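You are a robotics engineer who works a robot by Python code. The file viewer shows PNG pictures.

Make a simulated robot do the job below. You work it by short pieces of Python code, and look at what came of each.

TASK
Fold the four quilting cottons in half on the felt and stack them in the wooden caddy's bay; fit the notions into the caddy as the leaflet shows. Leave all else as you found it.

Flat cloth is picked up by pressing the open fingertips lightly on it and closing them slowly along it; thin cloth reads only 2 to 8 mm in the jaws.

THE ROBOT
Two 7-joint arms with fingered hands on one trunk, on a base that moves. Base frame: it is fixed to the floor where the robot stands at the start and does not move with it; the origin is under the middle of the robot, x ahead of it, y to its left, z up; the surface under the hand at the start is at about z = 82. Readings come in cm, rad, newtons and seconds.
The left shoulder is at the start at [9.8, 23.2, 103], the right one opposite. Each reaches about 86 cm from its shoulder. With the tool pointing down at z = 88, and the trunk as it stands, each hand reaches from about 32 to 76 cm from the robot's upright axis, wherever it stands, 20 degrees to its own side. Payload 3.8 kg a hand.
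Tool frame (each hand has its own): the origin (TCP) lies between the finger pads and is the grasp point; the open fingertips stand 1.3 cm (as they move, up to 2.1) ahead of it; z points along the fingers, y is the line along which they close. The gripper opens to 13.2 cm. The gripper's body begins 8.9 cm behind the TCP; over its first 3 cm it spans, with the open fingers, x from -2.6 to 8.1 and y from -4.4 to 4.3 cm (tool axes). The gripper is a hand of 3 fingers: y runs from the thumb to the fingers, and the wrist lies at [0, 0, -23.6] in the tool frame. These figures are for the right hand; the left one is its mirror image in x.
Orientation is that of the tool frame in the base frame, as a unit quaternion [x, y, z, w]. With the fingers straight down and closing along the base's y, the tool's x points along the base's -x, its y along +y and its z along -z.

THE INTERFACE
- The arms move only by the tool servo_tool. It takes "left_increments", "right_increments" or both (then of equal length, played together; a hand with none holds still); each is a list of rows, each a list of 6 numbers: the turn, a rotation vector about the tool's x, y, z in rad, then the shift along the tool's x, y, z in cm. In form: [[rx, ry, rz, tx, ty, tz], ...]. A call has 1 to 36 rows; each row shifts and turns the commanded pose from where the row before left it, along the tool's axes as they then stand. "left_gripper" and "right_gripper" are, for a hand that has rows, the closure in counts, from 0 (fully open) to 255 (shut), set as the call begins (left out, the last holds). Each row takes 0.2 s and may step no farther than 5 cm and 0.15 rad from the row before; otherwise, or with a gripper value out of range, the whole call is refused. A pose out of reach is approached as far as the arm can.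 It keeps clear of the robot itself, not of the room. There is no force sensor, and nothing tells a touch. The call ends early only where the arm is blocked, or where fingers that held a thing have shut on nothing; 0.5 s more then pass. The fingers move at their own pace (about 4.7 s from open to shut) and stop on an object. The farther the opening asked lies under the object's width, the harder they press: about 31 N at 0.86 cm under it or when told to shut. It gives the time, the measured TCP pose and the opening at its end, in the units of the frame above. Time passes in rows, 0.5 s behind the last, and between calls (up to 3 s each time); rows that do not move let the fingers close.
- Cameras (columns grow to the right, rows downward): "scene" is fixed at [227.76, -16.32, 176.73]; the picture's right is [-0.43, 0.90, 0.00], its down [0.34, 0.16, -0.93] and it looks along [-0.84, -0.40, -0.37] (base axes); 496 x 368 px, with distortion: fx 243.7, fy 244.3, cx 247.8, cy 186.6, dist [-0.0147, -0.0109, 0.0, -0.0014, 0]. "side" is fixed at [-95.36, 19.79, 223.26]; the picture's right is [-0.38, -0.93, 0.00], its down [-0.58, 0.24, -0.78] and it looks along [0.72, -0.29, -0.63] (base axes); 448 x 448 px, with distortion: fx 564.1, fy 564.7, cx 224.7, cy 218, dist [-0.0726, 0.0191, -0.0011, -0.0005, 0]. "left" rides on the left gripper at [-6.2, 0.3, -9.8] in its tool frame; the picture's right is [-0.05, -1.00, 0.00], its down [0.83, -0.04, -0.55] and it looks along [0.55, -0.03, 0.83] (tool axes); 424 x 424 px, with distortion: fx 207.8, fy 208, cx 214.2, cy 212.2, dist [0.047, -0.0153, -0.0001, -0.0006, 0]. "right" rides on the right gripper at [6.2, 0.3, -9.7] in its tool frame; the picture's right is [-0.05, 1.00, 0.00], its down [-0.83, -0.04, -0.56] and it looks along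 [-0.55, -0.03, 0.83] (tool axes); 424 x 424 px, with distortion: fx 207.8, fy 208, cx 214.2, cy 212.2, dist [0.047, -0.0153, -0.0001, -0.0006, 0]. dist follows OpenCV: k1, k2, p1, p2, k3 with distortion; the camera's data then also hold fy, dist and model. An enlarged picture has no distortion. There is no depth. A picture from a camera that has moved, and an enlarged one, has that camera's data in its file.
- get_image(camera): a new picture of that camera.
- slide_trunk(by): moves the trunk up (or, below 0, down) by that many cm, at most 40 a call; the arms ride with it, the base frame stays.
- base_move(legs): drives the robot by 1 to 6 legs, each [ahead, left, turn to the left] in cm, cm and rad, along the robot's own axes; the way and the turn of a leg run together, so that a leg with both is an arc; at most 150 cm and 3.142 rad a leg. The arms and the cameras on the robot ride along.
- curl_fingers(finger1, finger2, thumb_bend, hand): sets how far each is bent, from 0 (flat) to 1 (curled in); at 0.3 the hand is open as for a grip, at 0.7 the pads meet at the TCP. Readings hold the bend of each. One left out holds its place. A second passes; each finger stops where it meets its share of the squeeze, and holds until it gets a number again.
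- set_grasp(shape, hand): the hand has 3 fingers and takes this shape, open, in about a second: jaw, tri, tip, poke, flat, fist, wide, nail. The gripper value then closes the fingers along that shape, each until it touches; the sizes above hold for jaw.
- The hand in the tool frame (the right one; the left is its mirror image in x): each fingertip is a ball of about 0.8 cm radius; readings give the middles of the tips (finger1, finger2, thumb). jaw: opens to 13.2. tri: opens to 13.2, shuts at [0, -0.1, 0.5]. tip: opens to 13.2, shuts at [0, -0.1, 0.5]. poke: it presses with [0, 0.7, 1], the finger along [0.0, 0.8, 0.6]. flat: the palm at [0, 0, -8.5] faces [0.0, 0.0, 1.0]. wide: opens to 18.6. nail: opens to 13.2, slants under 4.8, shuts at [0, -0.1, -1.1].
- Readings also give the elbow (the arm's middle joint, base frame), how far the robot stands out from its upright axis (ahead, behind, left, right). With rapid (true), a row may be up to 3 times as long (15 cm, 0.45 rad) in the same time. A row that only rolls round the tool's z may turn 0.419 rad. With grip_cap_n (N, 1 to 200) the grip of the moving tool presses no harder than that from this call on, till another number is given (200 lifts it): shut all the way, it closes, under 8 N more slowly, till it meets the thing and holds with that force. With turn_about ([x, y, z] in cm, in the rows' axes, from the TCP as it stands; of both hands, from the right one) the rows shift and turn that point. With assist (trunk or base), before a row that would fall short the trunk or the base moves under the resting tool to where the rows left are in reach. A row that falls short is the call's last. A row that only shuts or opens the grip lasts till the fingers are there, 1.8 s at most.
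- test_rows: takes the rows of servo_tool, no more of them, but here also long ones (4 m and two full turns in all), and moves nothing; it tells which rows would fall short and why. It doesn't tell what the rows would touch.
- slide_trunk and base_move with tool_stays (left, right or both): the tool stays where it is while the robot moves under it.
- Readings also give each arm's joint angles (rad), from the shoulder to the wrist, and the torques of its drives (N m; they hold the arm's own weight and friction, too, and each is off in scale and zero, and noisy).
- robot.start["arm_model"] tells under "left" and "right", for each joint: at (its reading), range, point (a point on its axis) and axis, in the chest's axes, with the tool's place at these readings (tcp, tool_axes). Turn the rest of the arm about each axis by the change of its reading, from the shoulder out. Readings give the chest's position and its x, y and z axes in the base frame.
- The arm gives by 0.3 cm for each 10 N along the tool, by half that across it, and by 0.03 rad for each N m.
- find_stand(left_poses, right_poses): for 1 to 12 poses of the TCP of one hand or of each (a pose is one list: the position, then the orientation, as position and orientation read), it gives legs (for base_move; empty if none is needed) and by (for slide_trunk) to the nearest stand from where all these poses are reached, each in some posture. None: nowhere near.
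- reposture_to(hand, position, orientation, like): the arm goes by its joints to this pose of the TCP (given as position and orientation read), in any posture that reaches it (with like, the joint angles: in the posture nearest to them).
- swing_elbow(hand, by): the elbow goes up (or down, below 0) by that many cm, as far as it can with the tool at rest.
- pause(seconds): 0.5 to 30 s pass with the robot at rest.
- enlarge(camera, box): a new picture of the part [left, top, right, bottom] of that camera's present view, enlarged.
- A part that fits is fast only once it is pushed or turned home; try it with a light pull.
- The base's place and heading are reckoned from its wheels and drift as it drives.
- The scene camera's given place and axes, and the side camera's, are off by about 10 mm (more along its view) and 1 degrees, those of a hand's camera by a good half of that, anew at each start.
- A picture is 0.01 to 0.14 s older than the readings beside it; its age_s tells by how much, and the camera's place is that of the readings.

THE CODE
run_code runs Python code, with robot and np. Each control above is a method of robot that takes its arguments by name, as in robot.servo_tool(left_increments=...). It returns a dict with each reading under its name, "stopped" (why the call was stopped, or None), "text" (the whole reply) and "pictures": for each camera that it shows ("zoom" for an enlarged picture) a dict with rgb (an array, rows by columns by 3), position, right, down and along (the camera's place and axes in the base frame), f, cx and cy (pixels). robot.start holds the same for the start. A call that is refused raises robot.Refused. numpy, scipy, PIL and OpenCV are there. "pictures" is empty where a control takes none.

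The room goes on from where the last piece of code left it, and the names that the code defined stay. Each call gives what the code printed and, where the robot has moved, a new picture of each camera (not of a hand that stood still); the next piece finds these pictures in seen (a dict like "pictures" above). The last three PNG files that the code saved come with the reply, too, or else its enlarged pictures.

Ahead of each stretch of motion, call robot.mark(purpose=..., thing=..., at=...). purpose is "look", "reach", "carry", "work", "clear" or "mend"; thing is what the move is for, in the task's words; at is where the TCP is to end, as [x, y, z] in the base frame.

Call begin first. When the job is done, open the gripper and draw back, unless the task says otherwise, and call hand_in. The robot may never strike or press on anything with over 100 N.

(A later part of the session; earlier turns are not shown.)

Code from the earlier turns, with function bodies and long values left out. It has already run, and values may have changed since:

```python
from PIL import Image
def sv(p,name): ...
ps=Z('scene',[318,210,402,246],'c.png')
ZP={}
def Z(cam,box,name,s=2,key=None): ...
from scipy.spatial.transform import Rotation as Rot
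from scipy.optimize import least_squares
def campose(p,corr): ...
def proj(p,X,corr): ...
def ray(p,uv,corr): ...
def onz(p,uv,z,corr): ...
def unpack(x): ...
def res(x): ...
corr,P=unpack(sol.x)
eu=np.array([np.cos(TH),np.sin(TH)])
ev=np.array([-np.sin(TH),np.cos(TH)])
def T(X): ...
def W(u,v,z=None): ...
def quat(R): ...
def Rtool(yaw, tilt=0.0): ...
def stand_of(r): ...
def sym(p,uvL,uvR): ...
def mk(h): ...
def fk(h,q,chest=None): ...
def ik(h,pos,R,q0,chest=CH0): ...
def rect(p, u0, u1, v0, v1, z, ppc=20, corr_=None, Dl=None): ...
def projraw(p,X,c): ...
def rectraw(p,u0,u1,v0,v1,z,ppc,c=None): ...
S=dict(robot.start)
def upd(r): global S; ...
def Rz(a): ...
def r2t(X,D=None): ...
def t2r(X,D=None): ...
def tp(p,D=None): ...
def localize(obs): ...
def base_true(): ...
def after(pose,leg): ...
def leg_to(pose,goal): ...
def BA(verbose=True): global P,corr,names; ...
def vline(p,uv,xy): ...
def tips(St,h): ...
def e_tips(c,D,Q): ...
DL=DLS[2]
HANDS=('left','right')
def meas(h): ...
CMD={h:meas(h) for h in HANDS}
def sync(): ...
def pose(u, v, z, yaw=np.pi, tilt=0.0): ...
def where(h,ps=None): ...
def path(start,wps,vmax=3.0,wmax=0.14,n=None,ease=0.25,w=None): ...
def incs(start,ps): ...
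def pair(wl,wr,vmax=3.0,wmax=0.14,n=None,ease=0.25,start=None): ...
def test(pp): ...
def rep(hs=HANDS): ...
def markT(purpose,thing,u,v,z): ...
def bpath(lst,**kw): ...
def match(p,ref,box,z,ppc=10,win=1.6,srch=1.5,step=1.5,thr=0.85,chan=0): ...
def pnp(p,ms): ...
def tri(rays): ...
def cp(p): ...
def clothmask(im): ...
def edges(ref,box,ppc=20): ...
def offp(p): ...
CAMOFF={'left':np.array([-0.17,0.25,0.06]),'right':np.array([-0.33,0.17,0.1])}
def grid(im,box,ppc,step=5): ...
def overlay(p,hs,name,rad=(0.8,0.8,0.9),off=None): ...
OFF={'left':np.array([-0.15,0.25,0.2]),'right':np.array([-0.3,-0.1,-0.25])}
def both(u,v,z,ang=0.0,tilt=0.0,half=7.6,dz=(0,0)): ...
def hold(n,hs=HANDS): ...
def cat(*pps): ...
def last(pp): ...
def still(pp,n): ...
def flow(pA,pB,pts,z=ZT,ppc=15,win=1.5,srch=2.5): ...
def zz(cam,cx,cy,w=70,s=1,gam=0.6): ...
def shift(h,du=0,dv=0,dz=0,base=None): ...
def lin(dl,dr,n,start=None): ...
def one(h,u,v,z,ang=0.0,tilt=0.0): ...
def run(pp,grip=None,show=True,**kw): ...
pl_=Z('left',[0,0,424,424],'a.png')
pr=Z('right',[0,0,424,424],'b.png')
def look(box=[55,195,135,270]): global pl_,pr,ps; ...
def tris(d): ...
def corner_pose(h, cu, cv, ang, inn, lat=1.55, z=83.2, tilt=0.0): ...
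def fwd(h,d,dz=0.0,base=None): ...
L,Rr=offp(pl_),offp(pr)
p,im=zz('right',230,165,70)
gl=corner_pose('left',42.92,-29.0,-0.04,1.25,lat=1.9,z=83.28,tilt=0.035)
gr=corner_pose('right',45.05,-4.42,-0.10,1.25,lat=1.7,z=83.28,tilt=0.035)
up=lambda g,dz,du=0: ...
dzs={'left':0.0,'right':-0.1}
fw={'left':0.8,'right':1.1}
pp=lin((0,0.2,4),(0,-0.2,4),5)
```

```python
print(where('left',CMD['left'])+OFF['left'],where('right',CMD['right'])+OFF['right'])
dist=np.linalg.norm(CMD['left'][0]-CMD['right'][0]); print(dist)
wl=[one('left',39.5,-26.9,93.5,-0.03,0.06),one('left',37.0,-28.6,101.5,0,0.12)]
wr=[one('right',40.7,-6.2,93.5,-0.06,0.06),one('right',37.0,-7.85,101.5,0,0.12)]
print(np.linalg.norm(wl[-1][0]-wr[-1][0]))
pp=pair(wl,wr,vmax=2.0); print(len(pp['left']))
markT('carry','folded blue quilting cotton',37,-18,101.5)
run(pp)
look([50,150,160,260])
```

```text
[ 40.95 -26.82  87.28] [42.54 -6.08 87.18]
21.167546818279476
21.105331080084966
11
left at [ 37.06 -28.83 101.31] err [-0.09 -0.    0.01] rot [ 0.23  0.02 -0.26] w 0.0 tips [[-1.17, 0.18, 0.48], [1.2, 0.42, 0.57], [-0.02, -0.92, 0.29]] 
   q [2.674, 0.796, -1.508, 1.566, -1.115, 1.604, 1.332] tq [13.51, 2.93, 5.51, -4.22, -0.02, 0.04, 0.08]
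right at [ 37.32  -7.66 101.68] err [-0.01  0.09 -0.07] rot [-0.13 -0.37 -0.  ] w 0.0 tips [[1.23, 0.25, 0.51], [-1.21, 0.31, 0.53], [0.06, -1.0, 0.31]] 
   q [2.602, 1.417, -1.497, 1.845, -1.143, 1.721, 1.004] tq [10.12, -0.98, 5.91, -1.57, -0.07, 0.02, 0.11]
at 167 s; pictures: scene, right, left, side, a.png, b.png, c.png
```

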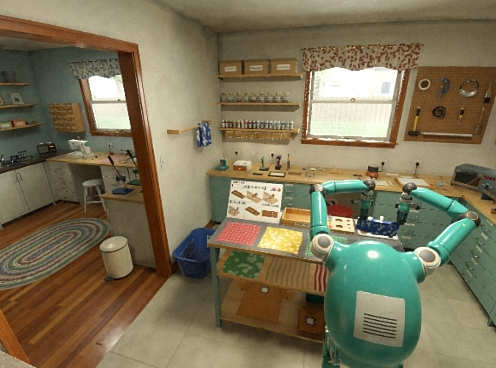

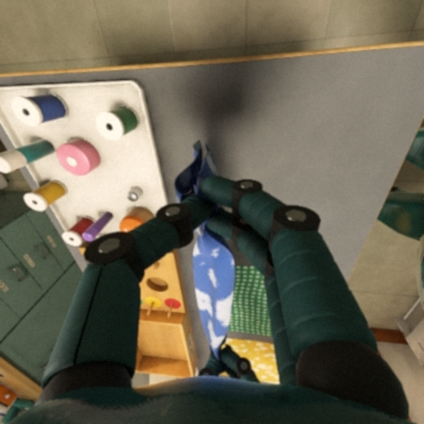

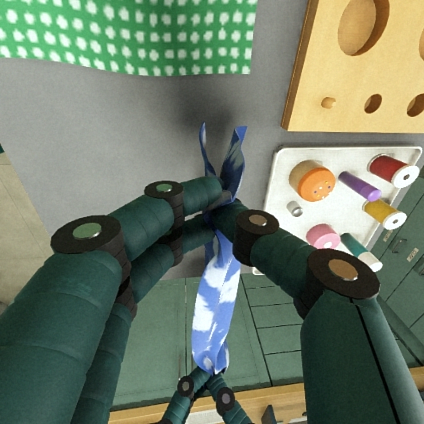

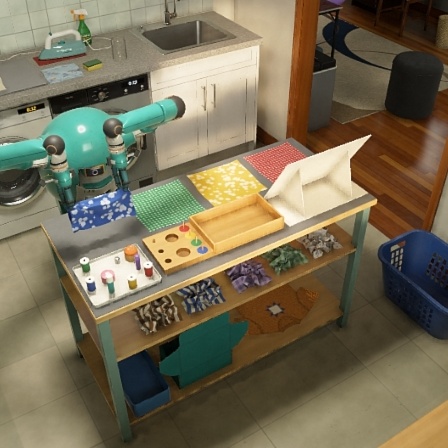

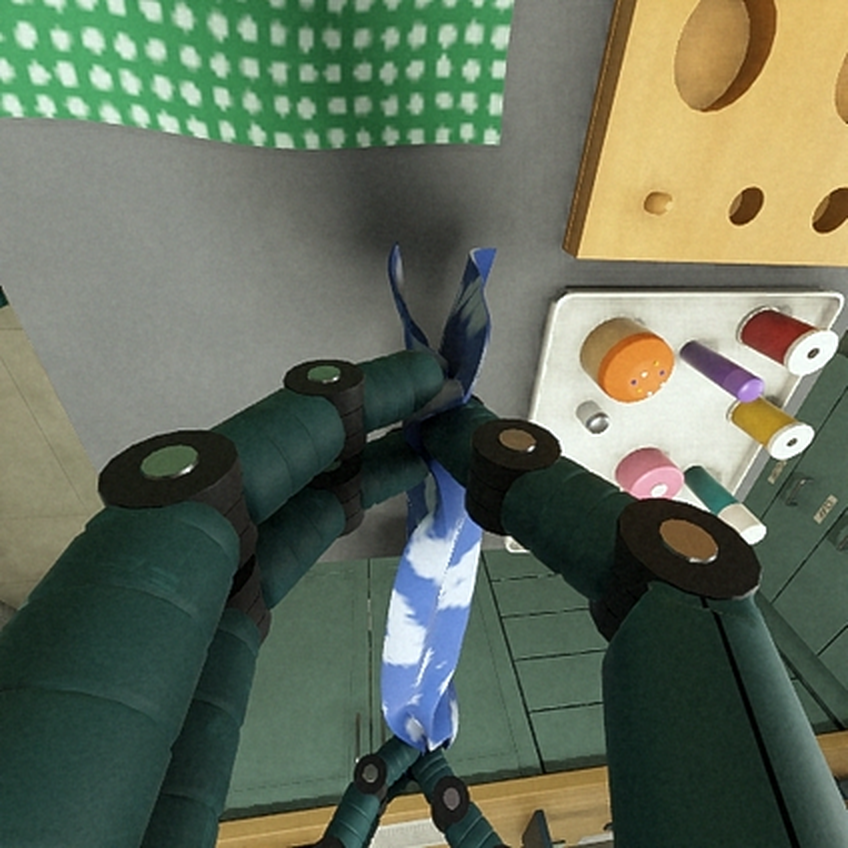

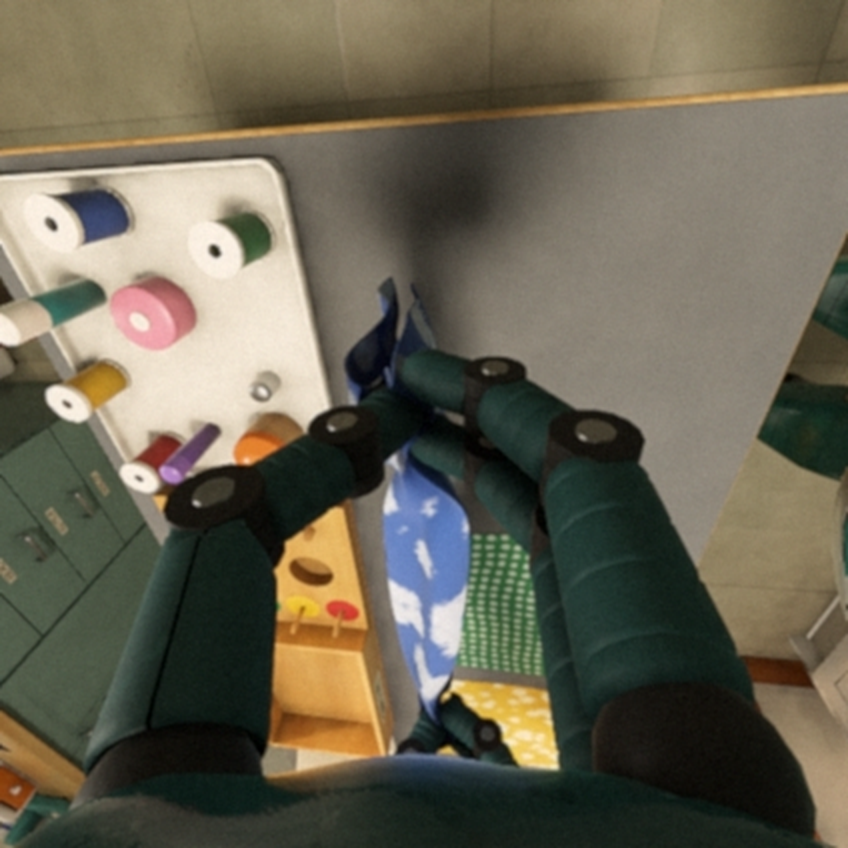

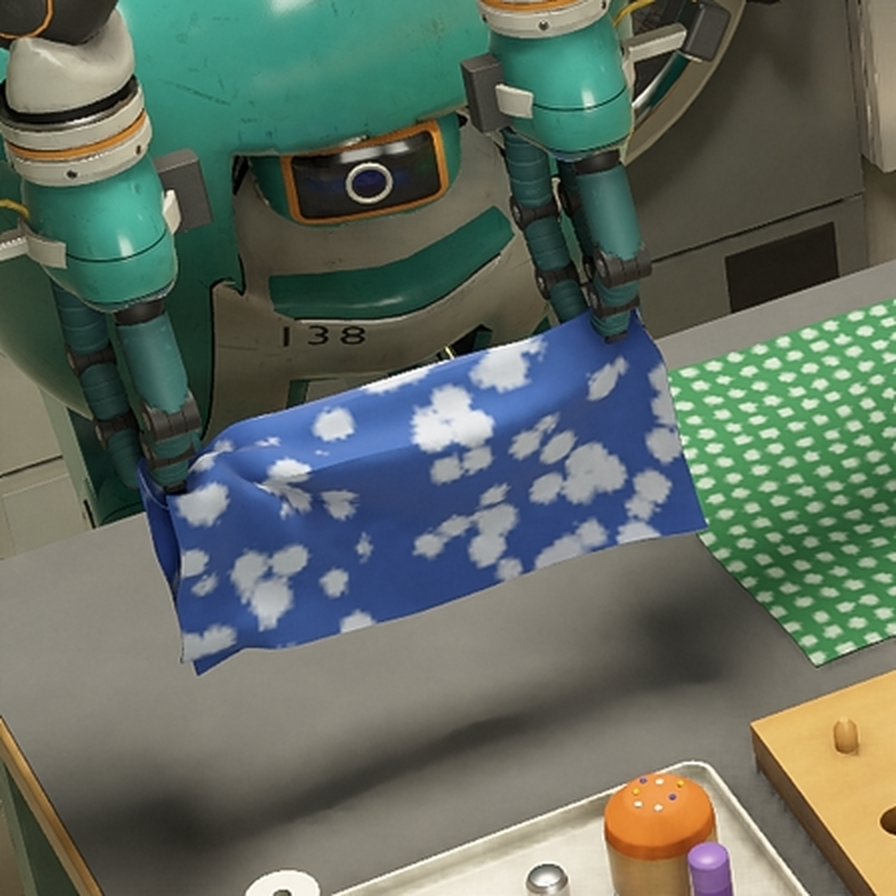

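```python
o=tris(dict(tl=dict(l=(497,248),s=(707,527)),tr=dict(r=(391,277),s=(181,662)),ur=dict(r=(413,281),s=(197,675))))
L=offp(pl_)
for z in [89,90,91,92]: X=onz(L,(397,243),z,corr); print(T(X),proj(ps,X,corr))
print(S['chest position'],S['chest axes'],S['trunk travel left (down, up)'],S['stands out'],base_true())
```

```text
tl [ 32.4  -30.79  90.95] [0.04, 0.04]
tr [34.31 -6.06 92.25] [0.07, 0.07]
ur [35.05 -6.75 90.63] [0.03, 0.03]
[ 36.63 -30.6   89.  ] [671.15 514.06]
[ 36.69 -30.79  90.  ] [672.01 495.52]
[ 36.76 -30.98  91.  ] [672.87 476.9 ]
[ 36.83 -31.16  92.  ] [673.73 458.2 ]
[123.5, -0.81, 101.53] [[-0.8251, -0.2109, -0.5242], [0.2476, -0.9689, 0.0], [-0.5079, -0.1298, 0.8516]] [-31.5, 16.7] [54.0, 29.0, 34.0, 52.0] (np.float64(85.7154553135307), np.float64(-29.894220991299424), np.float64(-3.139607031504541))
at 167 s; pictures: none, as the robot has not moved
```

```python
def rolled(ps_,a):
    # lean the wrist toward +v by a
    p,R=ps_; ax=Rz(-DL[2])@np.array([*eu,0]); Rr_=Rot.from_rotvec(ax*a).as_matrix()
    w=Rr_@np.array([0,0,1.]); evt=Rz(-DL[2])@np.array([*ev,0])
    if w@evt*a<0: Rr_=Rr_.T
    return p,Rr_@R
def test_from(b,wl,wr):
    u,v,_=base_true()
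    pp={'left':[shift('left',u-b[0],v-b[1],0,base=w) for w in wl],'right':[shift('right',u-b[0],v-b[1],0,base=w) for w in wr]}
    t=test(pp); return '\n'.join(l for l in t.split('\n') if 'fingertips' not in l)
def bay_wps(vc=-64.4,d=20.75,roll=0.22):
    wp=[(20,101.5,0.25),(7.5,97,0.42),(8,93,0.42),(13,89.5,0.25),(18.5,85.5,0.05)]
    return [rolled(one('left',u,vc-d/2,z,0,t),roll) for u,z,t in wp],[one('right',u,vc+d/2,z,0,t) for u,z,t in wp]
def near_wps(FL,FR,tilt=0.02):
    return [one('left',FR[0]-1.65,FR[1]+1.55,z,0,tilt) for z in (88,83.2)],[one('right',FL[0]-1.65,FL[1]-1.55,z,0,tilt) for z in (88,83.2)]
for b in [(86,-50),(88,-50),(88,-56),(88,-62),(90,-56)]:
    print(b,'BAY',test_from(b,*bay_wps()))
    print(b,'GREEN',test_from(b,*near_wps((56.6,-34.9),(56.8,-60.8))))
```

```text
(86, -50) BAY right hand would fall short: row 2, 3, 4, 5 (row 2: the arm is stretched; short by 9.7 cm and 0.122 rad; no clear posture reaches the last pose from here; it does with the base 7.1 cm ahead and 7.1 to the left; it does with the tool turned by [-0.227, 0.14, 0.017] rad about the base axes; with assist the robot looks for a place from which the rows are in reach)
(86, -50) GREEN right hand would fall short: row 1, 2 (row 1: joint 4 at its end (1 is at the shoulder); short by 1.1 cm and 0.0 rad; another posture of the arm reaches the last pose; with assist the robot looks for a place from which the rows are in reach)
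(88, -50) BAY left hand would fall short: row 3, 4, 5 (row 3: joint 4 at its end (1 is at the shoulder); short by 2.1 cm and 0.0 rad; another posture of the arm reaches the last pose; with assist the robot looks for a place from which the rows are in reach)
right hand would fall short: row 1, 2, 3, 4, 5 (row 1: the arm is stretched; short by 0.3 cm and 0.0 rad; no clear posture reaches the last pose from here; it does with the base 7.1 cm ahead and 7.1 to the left; it does with the tool turned by [-0.454, 0.262, 0.017] rad about the base axes; with assist the robot looks for a place from which the rows are in reach)
(88, -50) GREEN every row is in reach
(88, -56) BAY left hand would fall short: row 2 (row 2: the arm is stretched; short by 1.2 cm and 0.017 rad; another posture of the arm reaches the last pose; with assist the robot looks for a place from which the rows are in reach)
right hand would fall short: row 2, 3, 4, 5 (row 2: the arm is stretched; short by 8.4 cm and 0.105 rad; another posture of the arm reaches the last pose; with assist the robot looks for a place from which the rows are in reach)
(88, -56) GREEN right hand would fall short: row 2 (row 2: joint 1, 4 at its end (1 is at the shoulder); short by 4.9 cm and 0.0 rad; another posture of the arm reaches the last pose; with assist the robot looks for a place from which the rows are in reach)
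(88, -62) BAY left hand would fall short: row 2, 3 (row 2: the arm is stretched; short by 3.3 cm and 0.035 rad; another posture of the arm reaches the last pose; with assist the robot looks for a place from which the rows are in reach)
right hand would fall short: row 2, 3 (row 2: the arm is stretched; short by 4.5 cm and 0.052 rad; another posture of the arm reaches the last pose; with assist the robot looks for a place from which the rows are in reach)
(88, -62) GREEN right hand would fall short: row 2 (row 2: joint 4, 6 at its end (1 is at the shoulder); short by 2.9 cm and 0.0 rad; another posture of the arm reaches the last pose; with assist the robot looks for a place from which the rows are in reach)
(90, -56) BAY left hand would fall short: row 2, 3, 4, 5 (row 2: the arm is stretched; short by 4.8 cm and 0.052 rad; another posture of the arm reaches the last pose; with assist the robot looks for a place from which the rows are in reach)
right hand would fall short: row 2, 3, 4, 5 (row 2: the arm is stretched; short by 12.3 cm and 0.14 rad; no clear posture reaches the last pose from here; it does with the base 10.0 cm ahead and 0.0 to the left; it does with the tool turned by [-0.122, 0.506, 0.0] rad about the base axes; with assist the robot looks for a place from which the rows are in reach)
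(90, -56) GREEN every row is in reach
at 167 s; pictures: scene, side
```

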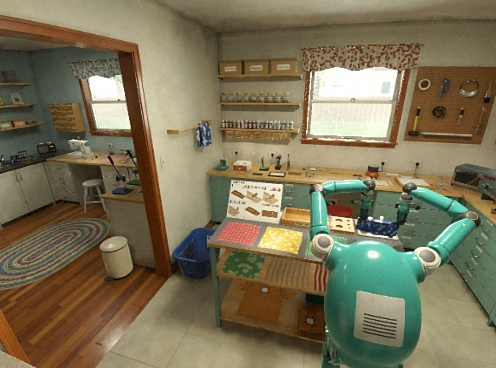

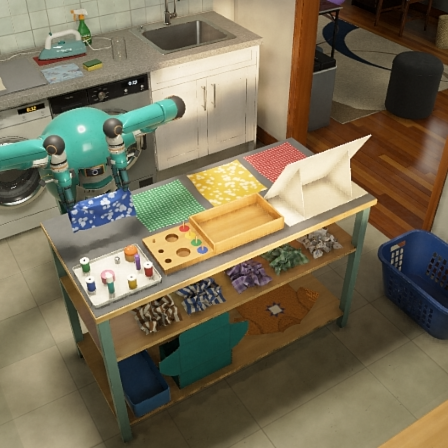

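```python
def bay_wps(vc=-64.4,d=20.75,roll=0.22,tm=0.5):
    wp=[(20,101.5,0.3),(9,97,tm),(9,93,tm),(13,89.5,0.3),(18.5,85.5,0.1)]
    return [rolled(one('left',u,vc-d/2,z,0,t),roll) for u,z,t in wp],[one('right',u,vc+d/2,z,0,t) for u,z,t in wp]
for b in [(85,-63.5),(84,-63.5),(83,-63.5),(82,-63.5)]:
    for tm in (0.35,0.5):
        print(b,tm,'BAY',test_from(b,*bay_wps(tm=tm)))
pk=Z('side',[30,100,170,330],'a.png')
pk=Z('scene',[280,200,440,368],'b.png')
```

```text
(85, -63.5) 0.35 BAY every row is in reach
(85, -63.5) 0.5 BAY every row is in reach
(84, -63.5) 0.35 BAY every row is in reach
(84, -63.5) 0.5 BAY every row is in reach
(83, -63.5) 0.35 BAY every row is in reach
(83, -63.5) 0.5 BAY every row is in reach
(82, -63.5) 0.35 BAY every row is in reach
(82, -63.5) 0.5 BAY every row is in reach
at 167 s; pictures: scene, side, a.png, b.png
```

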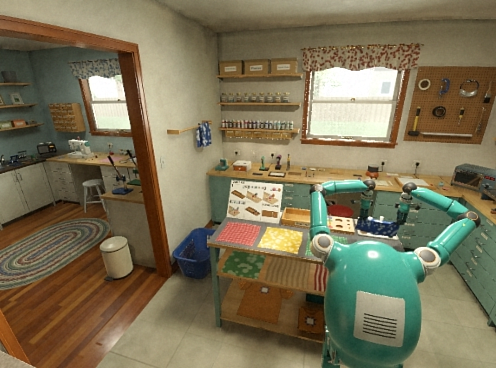

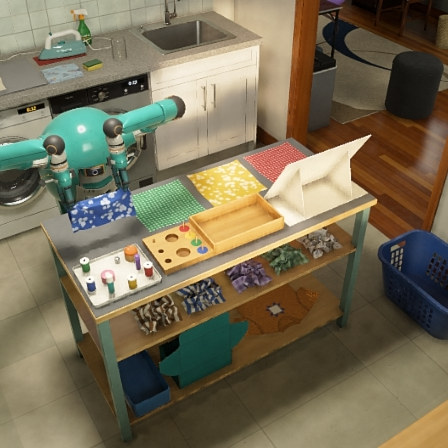

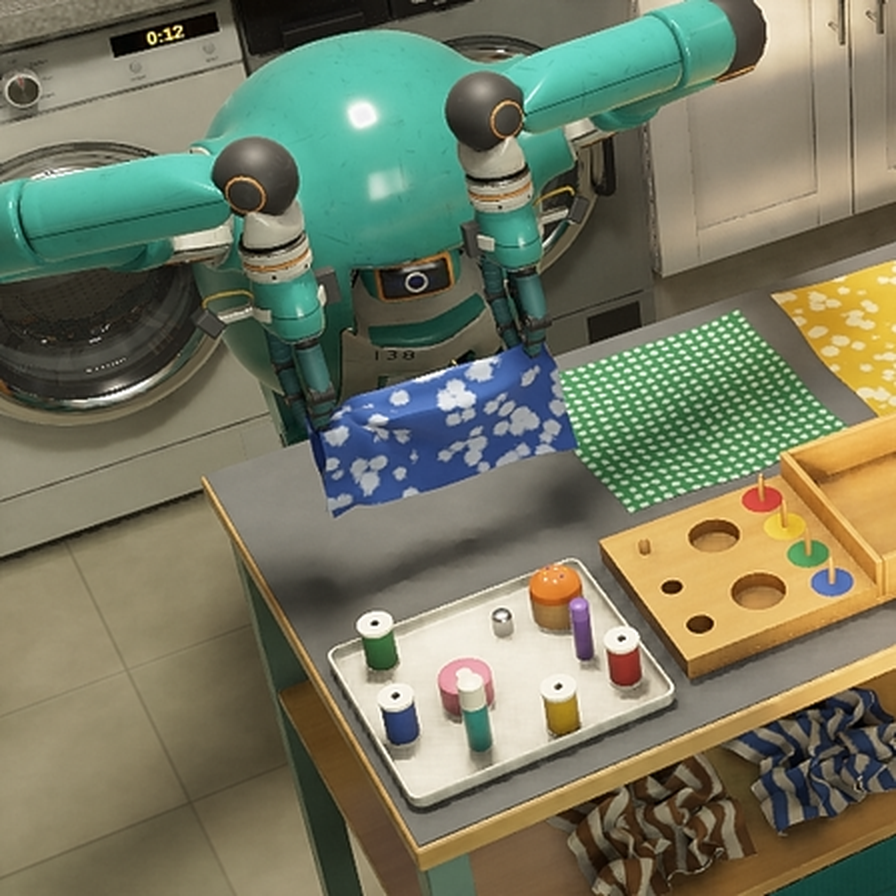

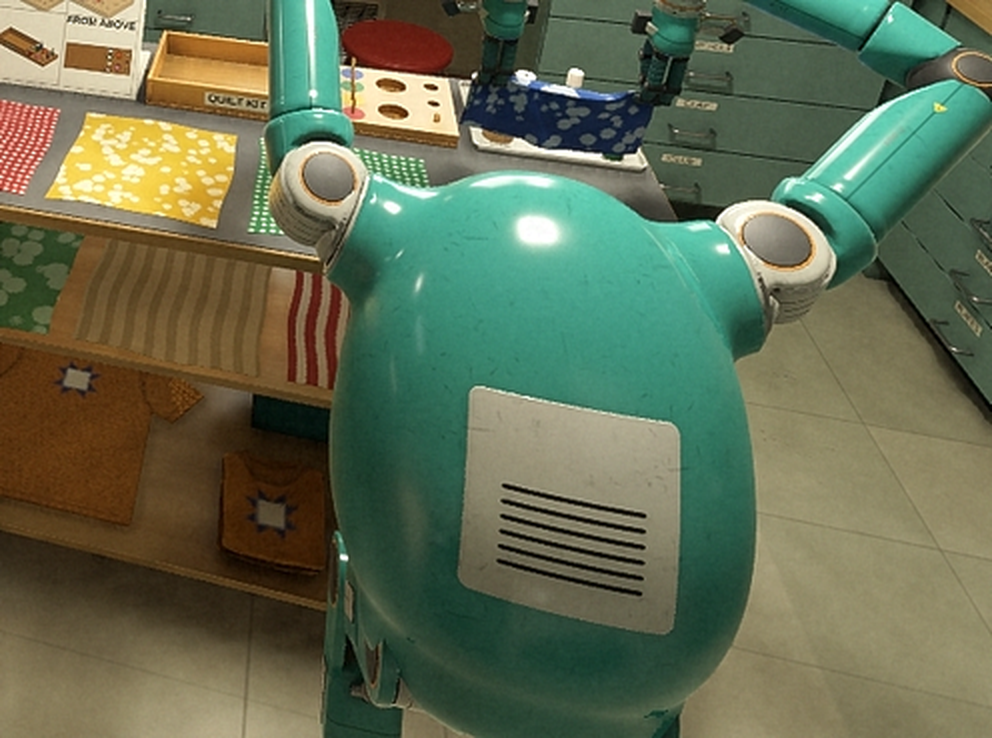

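```python
leg=leg_to(base_true(),(85.0,-63.5,-np.pi)); print(leg)
markT('carry','folded blue quilting cotton',36.3,-52,101.5)
rel={h:None for h in HANDS}
def drive(legs):
    # keep the commanded hand poses attached to the base
    x0,y0,h0=S['robot x, y, heading']
    r=upd(robot.base_move(legs=legs)); x1,y1,h1=S['robot x, y, heading']
    Rm=Rz(h1-h0)
    for h in HANDS:
        p,R=CMD[h]; CMD[h]=(Rm@(p-np.array([x0,y0,0]))+np.array([x1,y1,0]),Rm@R)
    print(r['stopped'],r.get('cut short'),base_true()); rep()
    return r
r=drive([leg])
look([110,150,290,290])
ZP['L1']=pl_;ZP['R1']=pr
```

```text
[0.748819266957267, 33.60505765531917, -0.0019856220852521034]
None None (np.float64(84.98599861810244), np.float64(-62.73670708674436), np.float64(-3.142607031504541))
left at [ 36.17 -61.86 101.28] err [-0.17 -0.37 -0.02] rot [ 0.23  0.02 -0.09] w 0.0 tips [[-1.17, 0.18, 0.48], [1.2, 0.42, 0.57], [-0.02, -0.92, 0.29]] 
   q [2.674, 0.796, -1.508, 1.566, -1.117, 1.604, 1.33] tq [13.89, 2.48, 5.28, -4.29, -0.04, 0.14, 0.08]
right at [ 36.43 -40.67 101.63] err [-0.14 -0.27 -0.12] rot [-0.14 -0.38  0.01] w 0.0 tips [[1.23, 0.25, 0.51], [-1.21, 0.31, 0.53], [0.06, -1.0, 0.31]] 
   q [2.602, 1.417, -1.497, 1.845, -1.145, 1.721, 1.004] tq [10.24, -0.66, 6.12, -1.79, -0.03, -0.08, 0.08]
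at 172 s; pictures: scene, right, left, side, a.png, b.png, c.png
```

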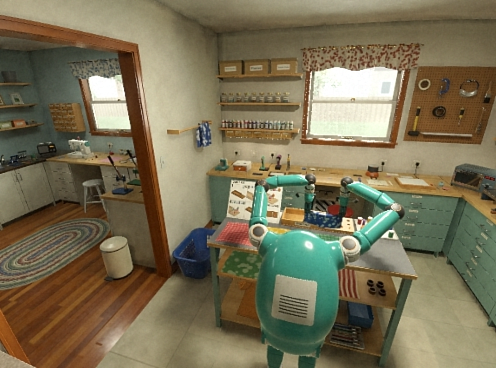

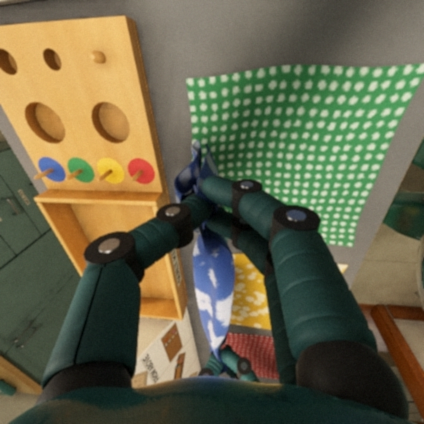

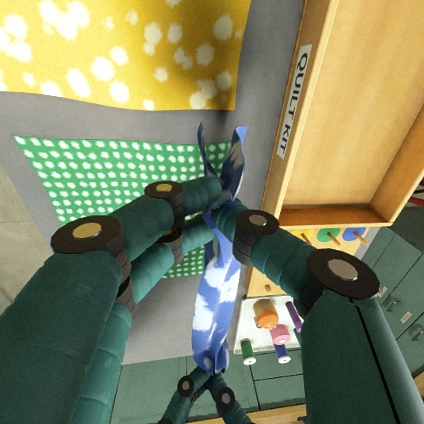

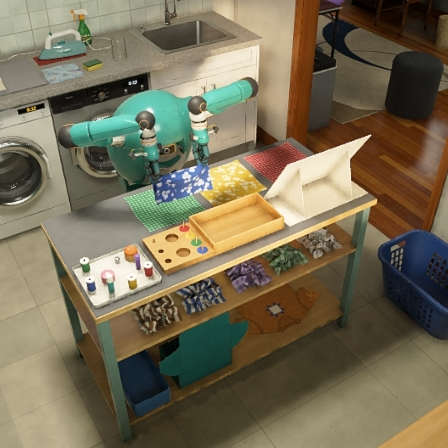

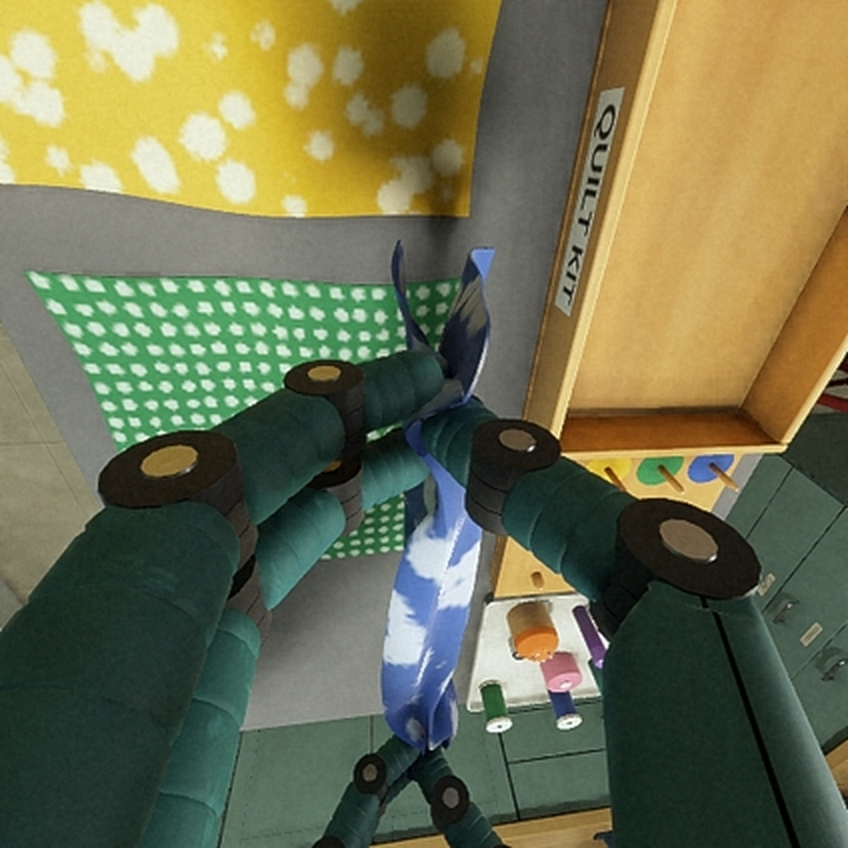

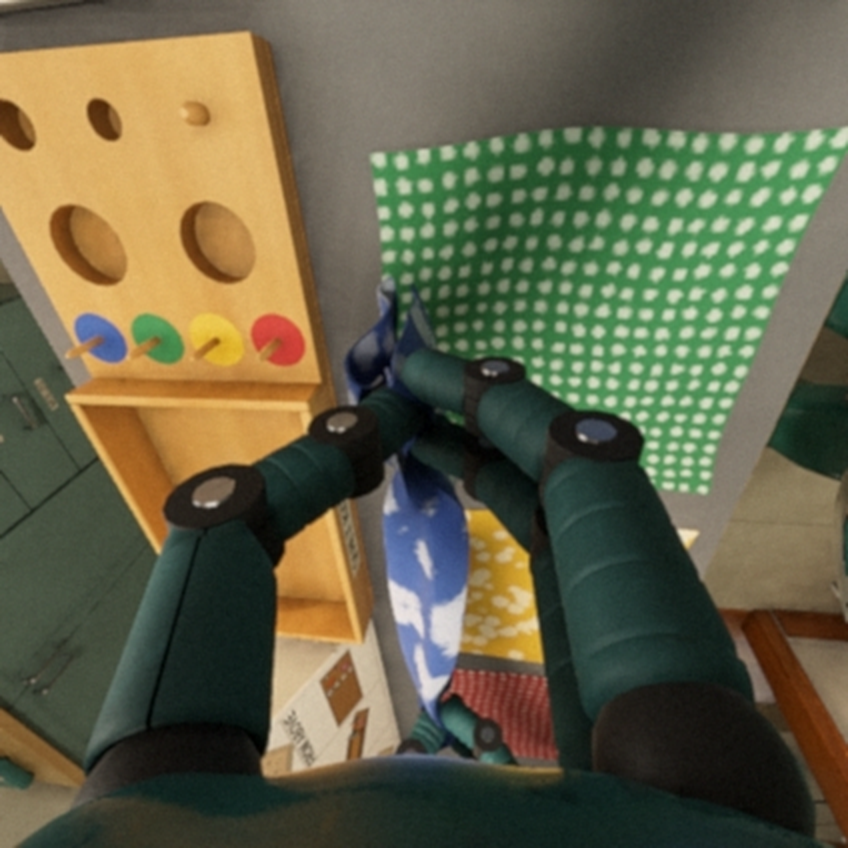

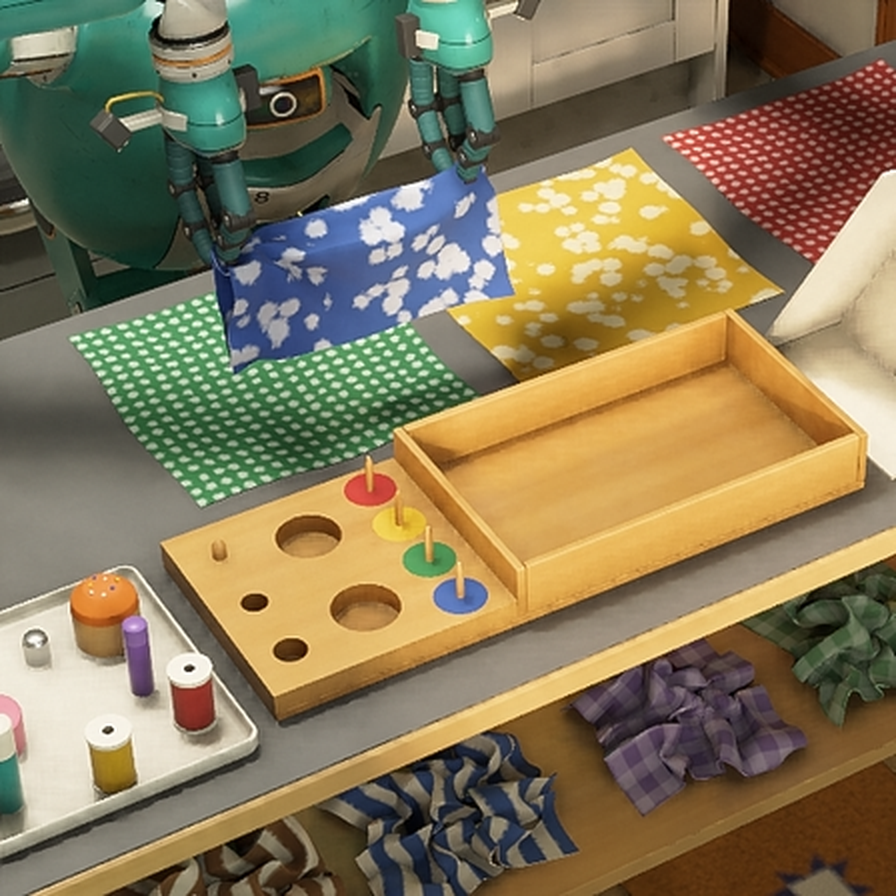

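```python
L,Rr=offp(pl_),offp(pr)
for n,X in P.items():
    a=proj(L,X,corr); b=proj(Rr,X,corr)
    print(n,T(X),a.round() if (0<a).all() and (a<848).all() else '', 'R',b.round() if (0<b).all() and (b<848).all() else '')
print(CAMOFF,DL)
```

```text
bFL [57.5  -5.71 82.18] [223. 714.] R 
bFR [ 56.08 -31.6   82.02] [178. 585.] R 
bNL [31.21 -4.02 82.07] [427. 695.] R 
bNR [ 29.95 -29.96  82.17] [448. 574.] R [345.  54.]
cFL [ 25.63 -29.18  84.46] [493. 594.] R [247.  35.]
cNL [  6.1  -28.87  84.49] [667. 580.] R 
d_b [  8.41 -45.46  84.53] [709. 462.] R [ 98. 341.]
d_g [ 13.2  -45.53  84.52] [658. 464.] R [156. 341.]
d_r [ 22.79 -45.68  84.54] [551. 469.] R [276. 342.]
d_y [ 18.01 -45.6   84.51] [605. 466.] R [215. 342.]
gFL [ 56.74 -34.98  82.05] [160. 562.] R 
gFR [ 56.98 -60.87  82.07] [ 17. 266.] R [705. 493.]
gNL [ 30.55 -34.68  82.07] [445. 543.] R [368. 156.]
gNR [ 30.73 -60.58  82.08] [466. 274.] R [407. 479.]
glue [ 8.4  -9.29 90.02] [621. 722.] R 
h_g [  9.81 -32.07  84.49] [645. 564.] R [ 10. 127.]
h_n [ 15.83 -32.16  84.51] [590. 568.] R [102. 121.]
lfB [  4.82 -82.84  82.07]  R [226. 601.]
lfFL [ 23.41 -82.87  82.07]  R [364. 612.]
lfFR [  23.95 -124.87   82.07]  R [400. 749.]
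lfTL [  9.02 -82.76 108.42]  R 
lfTR [   9.41 -124.8   108.42]  R 
needle [ 13.73 -22.07  88.89] [603. 662.] R 
p_b [  8.35 -45.47  87.73] [736. 487.] R [ 64. 359.]
p_g [ 13.2  -45.56  87.75] [682. 489.] R [126. 360.]
p_r [ 22.82 -45.74  87.74] [566. 495.] R [257. 363.]
p_y [ 17.99 -45.65  87.75] [625. 492.] R [190. 361.]
pinc [ 20.14 -22.38  87.41] [542. 653.] R 
rFL [ 56.56 -94.72  82.08]  R [623. 684.]
rFR [  57.2  -120.76   82.06]  R [596. 762.]
rNL [ 30.47 -94.96  82.07]  R [426. 667.]
rNR [  31.08 -120.9    82.07]  R [438. 744.]
sp_b [12.85 -3.79 87.32] [568. 722.] R 
sp_g [22.78 -5.6  87.32] [498. 725.] R 
sp_r [  9.06 -23.89  87.31] [641. 634.] R 
sp_y [  6.38 -16.48  87.33] [643. 667.] R 
tFL [59.4  -0.03 81.99] [218. 734.] R 
tFR [  59.75 -125.31   82.01]  R [608. 774.]
tNL [ 0.18 -0.2  81.87] [628. 682.] R 
tape [ 14.17 -10.51  85.56] [564. 684.] R 
thim [ 20.89 -16.89  84.56] [519. 655.] R 
tpeg [ 21.86 -32.34  86.09] [539. 586.] R [183. 117.]
wFL [ 25.22 -49.23  87.32] [542. 457.] R [305. 404.]
wFR [ 24.81 -80.68  87.26]  R [363. 644.]
wNL [  5.89 -48.86  87.31] [780. 448.] R [ 63. 397.]
wNR [  5.37 -80.36  87.28]  R [202. 628.]
w_p [ 10.97 -38.88  84.5 ] [656. 518.] R [ 85. 249.]
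w_t [ 20.41 -39.06  84.5 ] [562. 523.] R [216. 247.]
yFL [ 57.24 -65.35  82.07]  R [694. 529.]
yFR [ 56.62 -91.38  82.09]  R [629. 671.]
yNL [ 31.13 -64.27  82.12] [465. 211.] R [414. 508.]
yNR [ 30.38 -90.28  82.09]  R [423. 649.]
fFR [ 28.29 -82.7   79.11]  R [406. 593.]
iFL [ 24.55 -49.95  87.34] [554. 448.] R [299. 413.]
iFR [ 24.1  -79.82  87.32]  R [355. 640.]
iNL [  6.28 -49.67  87.33] [781. 440.] R [ 73. 406.]
iNR [  5.92 -79.58  87.31]  R [204. 625.]
{'left': array([-0.17,  0.25,  0.06]), 'right': array([-0.33,  0.17,  0.1 ])} [-7.04  0.97 -0.09  0.  ]
at 172 s; pictures: none, as the robot has not moved
```

```python
def offpD(p,D):
    q=tp(p,D); o=CAMOFF[p['cam']]; q['position']=q['position']+np.array([*(o[0]*eu+o[1]*ev),o[2]]); return q
def loc2(obs):
    def f(d):
        D=np.array([d[0],d[1],d[2],0]); r=[]
        for p,o in obs:
            for n,uv in o.items(): r+=list(proj(offpD(p,D),P[n],corr)-uv)
        return np.array(r)
    s=least_squares(f,DL[:3]); print('res',s.fun.round(1)); return np.array([*s.x,0])
D=loc2([(pr,dict(d_r=(278,340),d_y=(216,339),d_g=(157,339),d_b=(101,338),h_n=(104,119),gNL=(369,153),gFR=(708,494),cFL=(249,32),p_b=(68,356),p_r=(261,358))),
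        (pl_,dict(yNL=(469,217),gFR=(24,271),sp_g=(497,726),sp_b=(568,724),d_g=(659,468),d_b=(711,466),p_b=(737,490),p_g=(683,492)))])
print(D-DL); DL=D; print(base_true()); rep()
```

```text
res [-1.6  0.1 -1.1  0.3 -1.8 -0.2 -3.3  0.5 -3.1 -1.3 -0.6 -0.7 -1.7 -2.5 -1.8 -1.3 -5.   0.4 -3.8  2.2 -4.6 -3.  -6.7 -2.8 -0.1 -0.3 -0.7 -1.7 -2.  -2.4 -3.3
 -2.4 -2.3 -1.7 -2.7 -1. ]
[-0.   -0.17  0.    0.  ]
(np.float64(84.96064261152695), np.float64(-62.855337470912396), np.float64(-3.141783246412826))
left at [ 36.14 -62.02 101.28] err [-0.17 -0.37 -0.02] rot [ 0.23  0.02 -0.09] w 0.0 tips [[-1.17, 0.18, 0.48], [1.2, 0.42, 0.57], [-0.02, -0.92, 0.29]] 
   q [2.674, 0.796, -1.508, 1.566, -1.117, 1.604, 1.33] tq [13.89, 2.48, 5.28, -4.29, -0.04, 0.14, 0.08]
right at [ 36.39 -40.83 101.63] err [-0.14 -0.27 -0.12] rot [-0.14 -0.38  0.01] w 0.0 tips [[1.23, 0.25, 0.51], [-1.21, 0.31, 0.53], [0.06, -1.0, 0.31]] 
   q [2.602, 1.417, -1.497, 1.845, -1.145, 1.721, 1.004] tq [10.24, -0.66, 6.12, -1.79, -0.03, -0.08, 0.08]
at 172 s; pictures: none, as the robot has not moved
```

```python
def bayp(u,z,t,vc=-64.4,d=20.7,roll=0.17):
    return rolled(one('left',u,vc-d/2,z,0,t),roll),one('right',u,vc+d/2,z,0,t)
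ws=[bayp(24,101.5,0.15,vc=-61.5,roll=0.1),bayp(14.5,99.5,0.2),bayp(12.3,95.0,0.2)]
pp=pair([w[0] for w in ws],[w[1] for w in ws],vmax=2.6); print(len(pp['left']),test(pp))
print([round(float(np.linalg.norm(a[0]-b[0])),2) for a,b in zip(pp['left'],pp['right'])])
markT('carry','folded blue quilting cotton',12.3,-64.4,95)
run(pp)
look([175,140,305,280])
```

```text
17 every row is in reach
left fingertips at the last pose, as now bent (base frame): [[69.1, -62.9, 94.4], [68.7, -60.6, 93.9], [67.8, -61.9, 94.6]]
right fingertips at the last pose, as now bent (base frame): [[63.6, -40.0, 94.5], [64.2, -42.4, 94.4], [62.8, -41.5, 94.9]]
[21.1, 21.1, 21.09, 21.08, 21.07, 21.07, 21.06, 21.06, 21.05, 21.05, 21.05, 21.06, 21.06, 21.06, 21.06, 21.06, 21.06]
left at [ 12.17 -75.3   94.69] err [-0.2  -0.36 -0.11] rot [ 0.13 -0.1   0.06] w 0.0 tips [[-1.17, 0.18, 0.48], [1.2, 0.42, 0.57], [-0.02, -0.92, 0.29]] 
   q [2.419, 0.532, -1.641, 0.532, -1.431, 1.607, 0.475] tq [18.28, 4.29, 2.9, -3.19, -0.17, -0.14, 0.1]
right at [ 12.39 -54.34  95.1 ] err [-0.1  -0.43 -0.15] rot [-0.11 -0.44  0.19] w 0.0 tips [[1.23, 0.25, 0.51], [-1.21, 0.31, 0.53], [0.06, -1.0, 0.31]] 
   q [2.407, 0.506, -1.543, 0.463, -1.365, 1.588, 0.471] tq [18.08, 4.08, 3.13, -1.27, -0.09, -0.15, 0.06]
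at 176 s; pictures: scene, right, left, side, a.png, b.png, c.png
```

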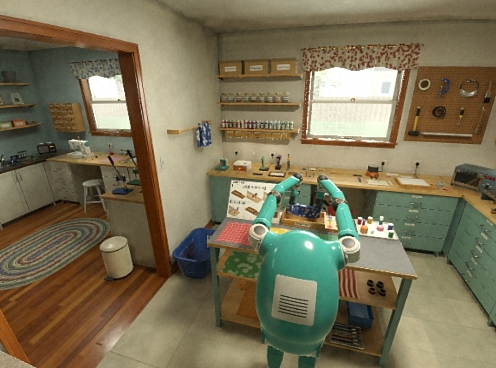

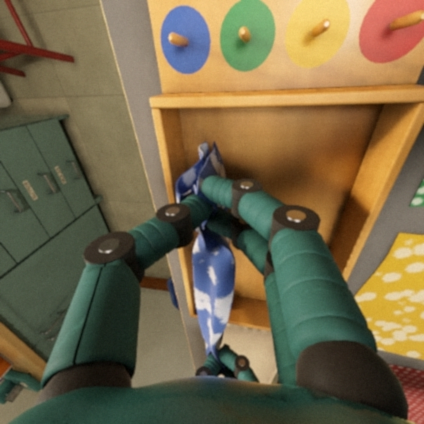

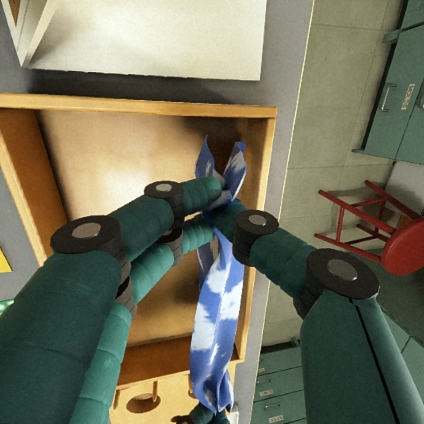

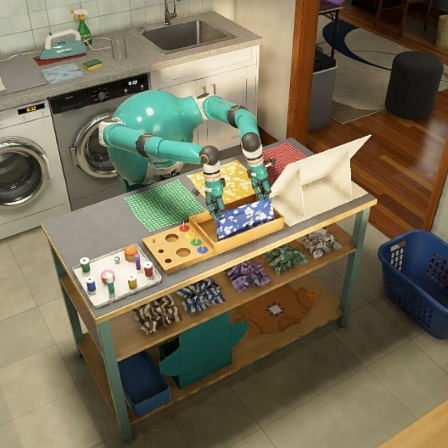

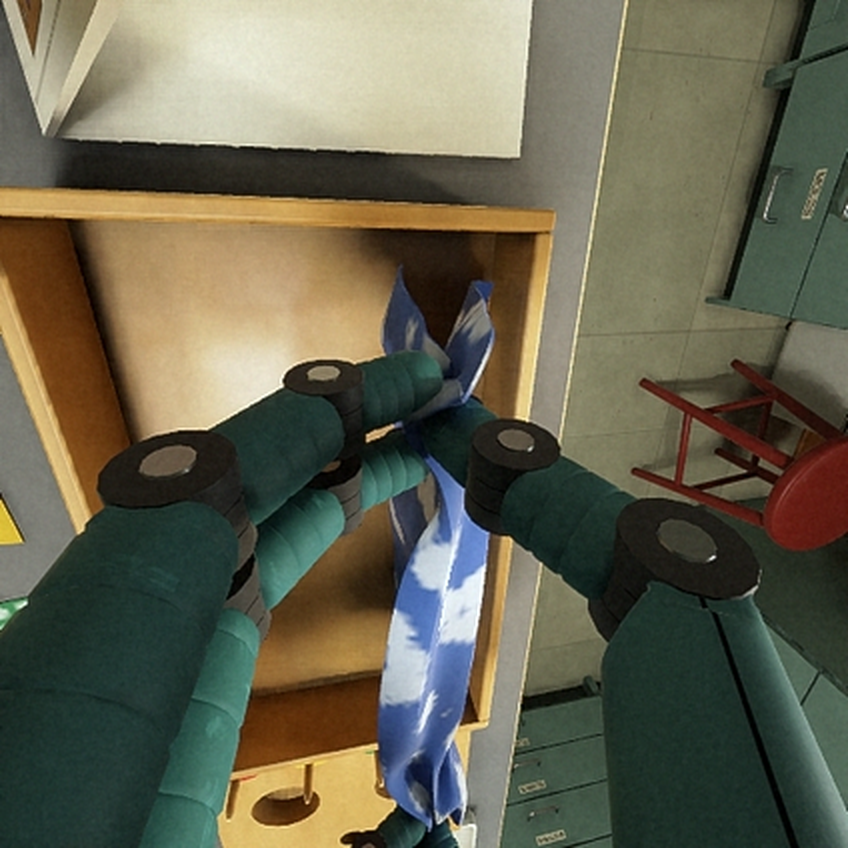

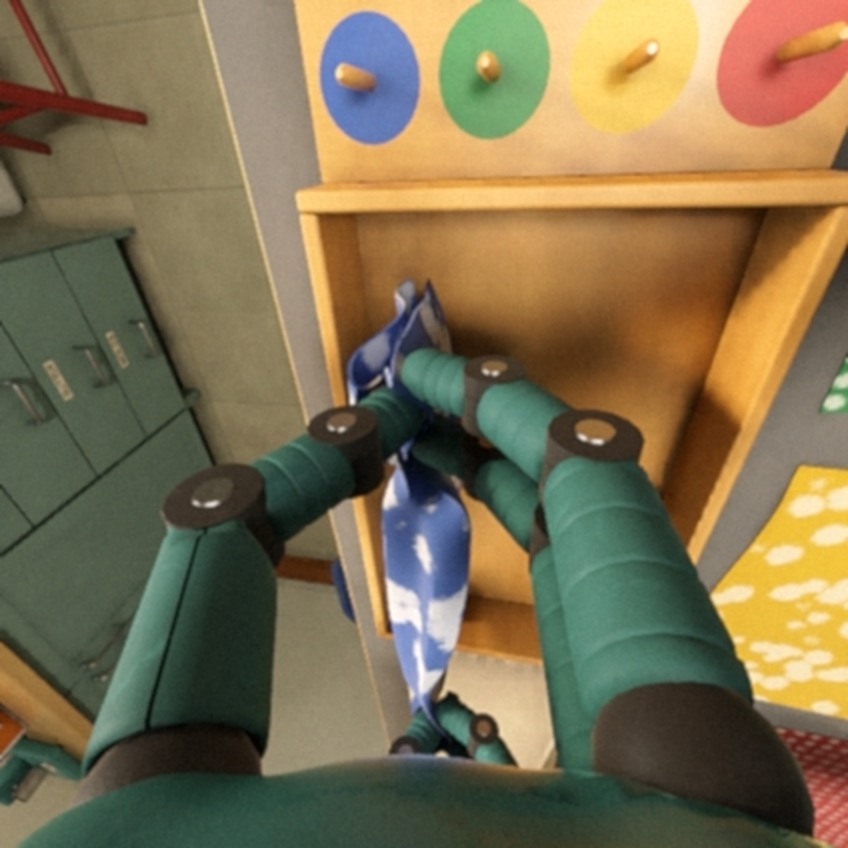

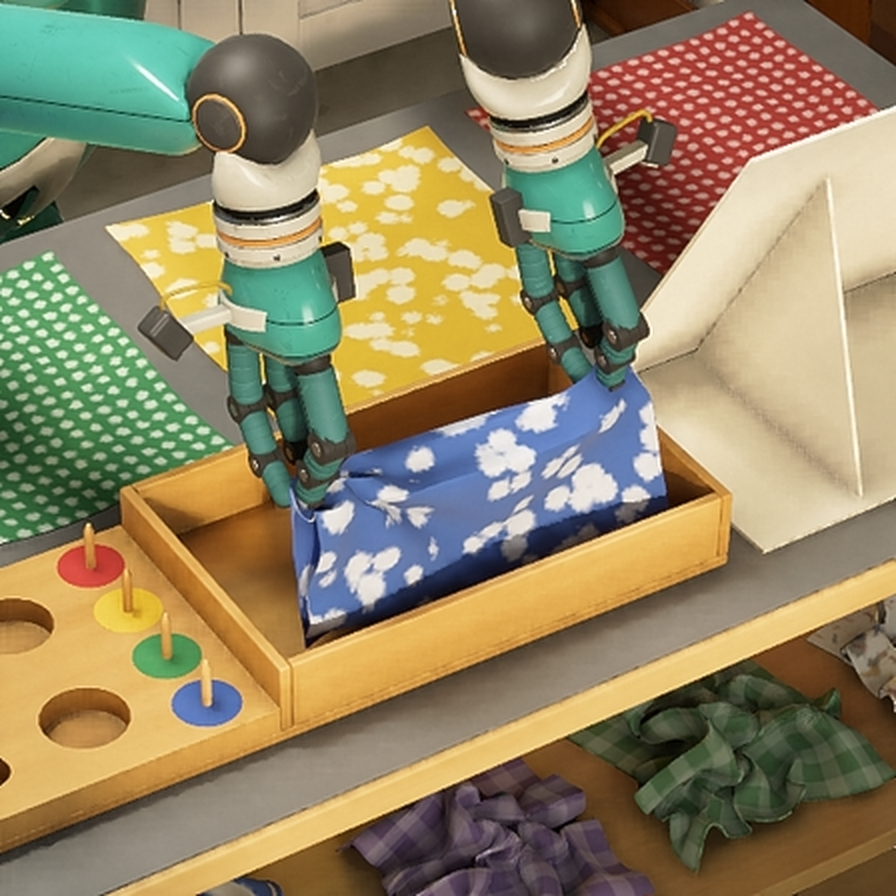

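```python
def bayp2(ul,ur,z,t,vc=-64.2,d=20.7,roll=0.17):
    return rolled(one('left',ul,vc-d/2,z,0,t),roll),one('right',ur,vc+d/2,z,0,t)
ws=[bayp2(10.2,10.9,94.6,0.33),bayp2(10.8,11.4,93.3,0.33),bayp2(13.6,14.0,91.0,0.3),bayp2(16.8,17.0,88.3,0.2)]
pp=pair([w[0] for w in ws],[w[1] for w in ws],vmax=1.2); print(len(pp['left']),test(pp))
markT('carry','folded blue quilting cotton',17,-64.2,88.3)
run(pp)
look([175,150,305,280])
```

```text
14 every row is in reach
left fingertips at the last pose, as now bent (base frame): [[73.4, -61.6, 87.7], [73.0, -59.2, 87.3], [72.1, -60.6, 87.9]]
right fingertips at the last pose, as now bent (base frame): [[68.1, -38.7, 87.9], [68.7, -41.0, 87.8], [67.3, -40.1, 88.3]]
left at [ 16.69 -75.04  88.04] err [-0.19 -0.3  -0.06] rot [0.44 0.09 0.08] w 0.0 tips [[-1.17, 0.18, 0.48], [1.2, 0.42, 0.57], [-0.02, -0.92, 0.29]] 
   q [2.386, 0.759, -1.707, 1.114, -1.429, 1.459, 0.819] tq [17.22, 3.27, 5.18, -3.39, -0.2, 0.01, 0.02]
right at [ 17.11 -54.14  88.37] err [-0.09 -0.43 -0.18] rot [ 0.17 -0.25 -0.1 ] w 0.0 tips [[1.23, 0.25, 0.51], [-1.21, 0.31, 0.53], [0.06, -1.0, 0.31]] 
   q [2.351, 0.773, -1.614, 1.114, -1.37, 1.408, 0.831] tq [17.12, 4.33, 5.72, -1.32, -0.17, -0.14, 0.11]
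at 179 s; pictures: scene, right, left, side, a.png, b.png, c.png
```

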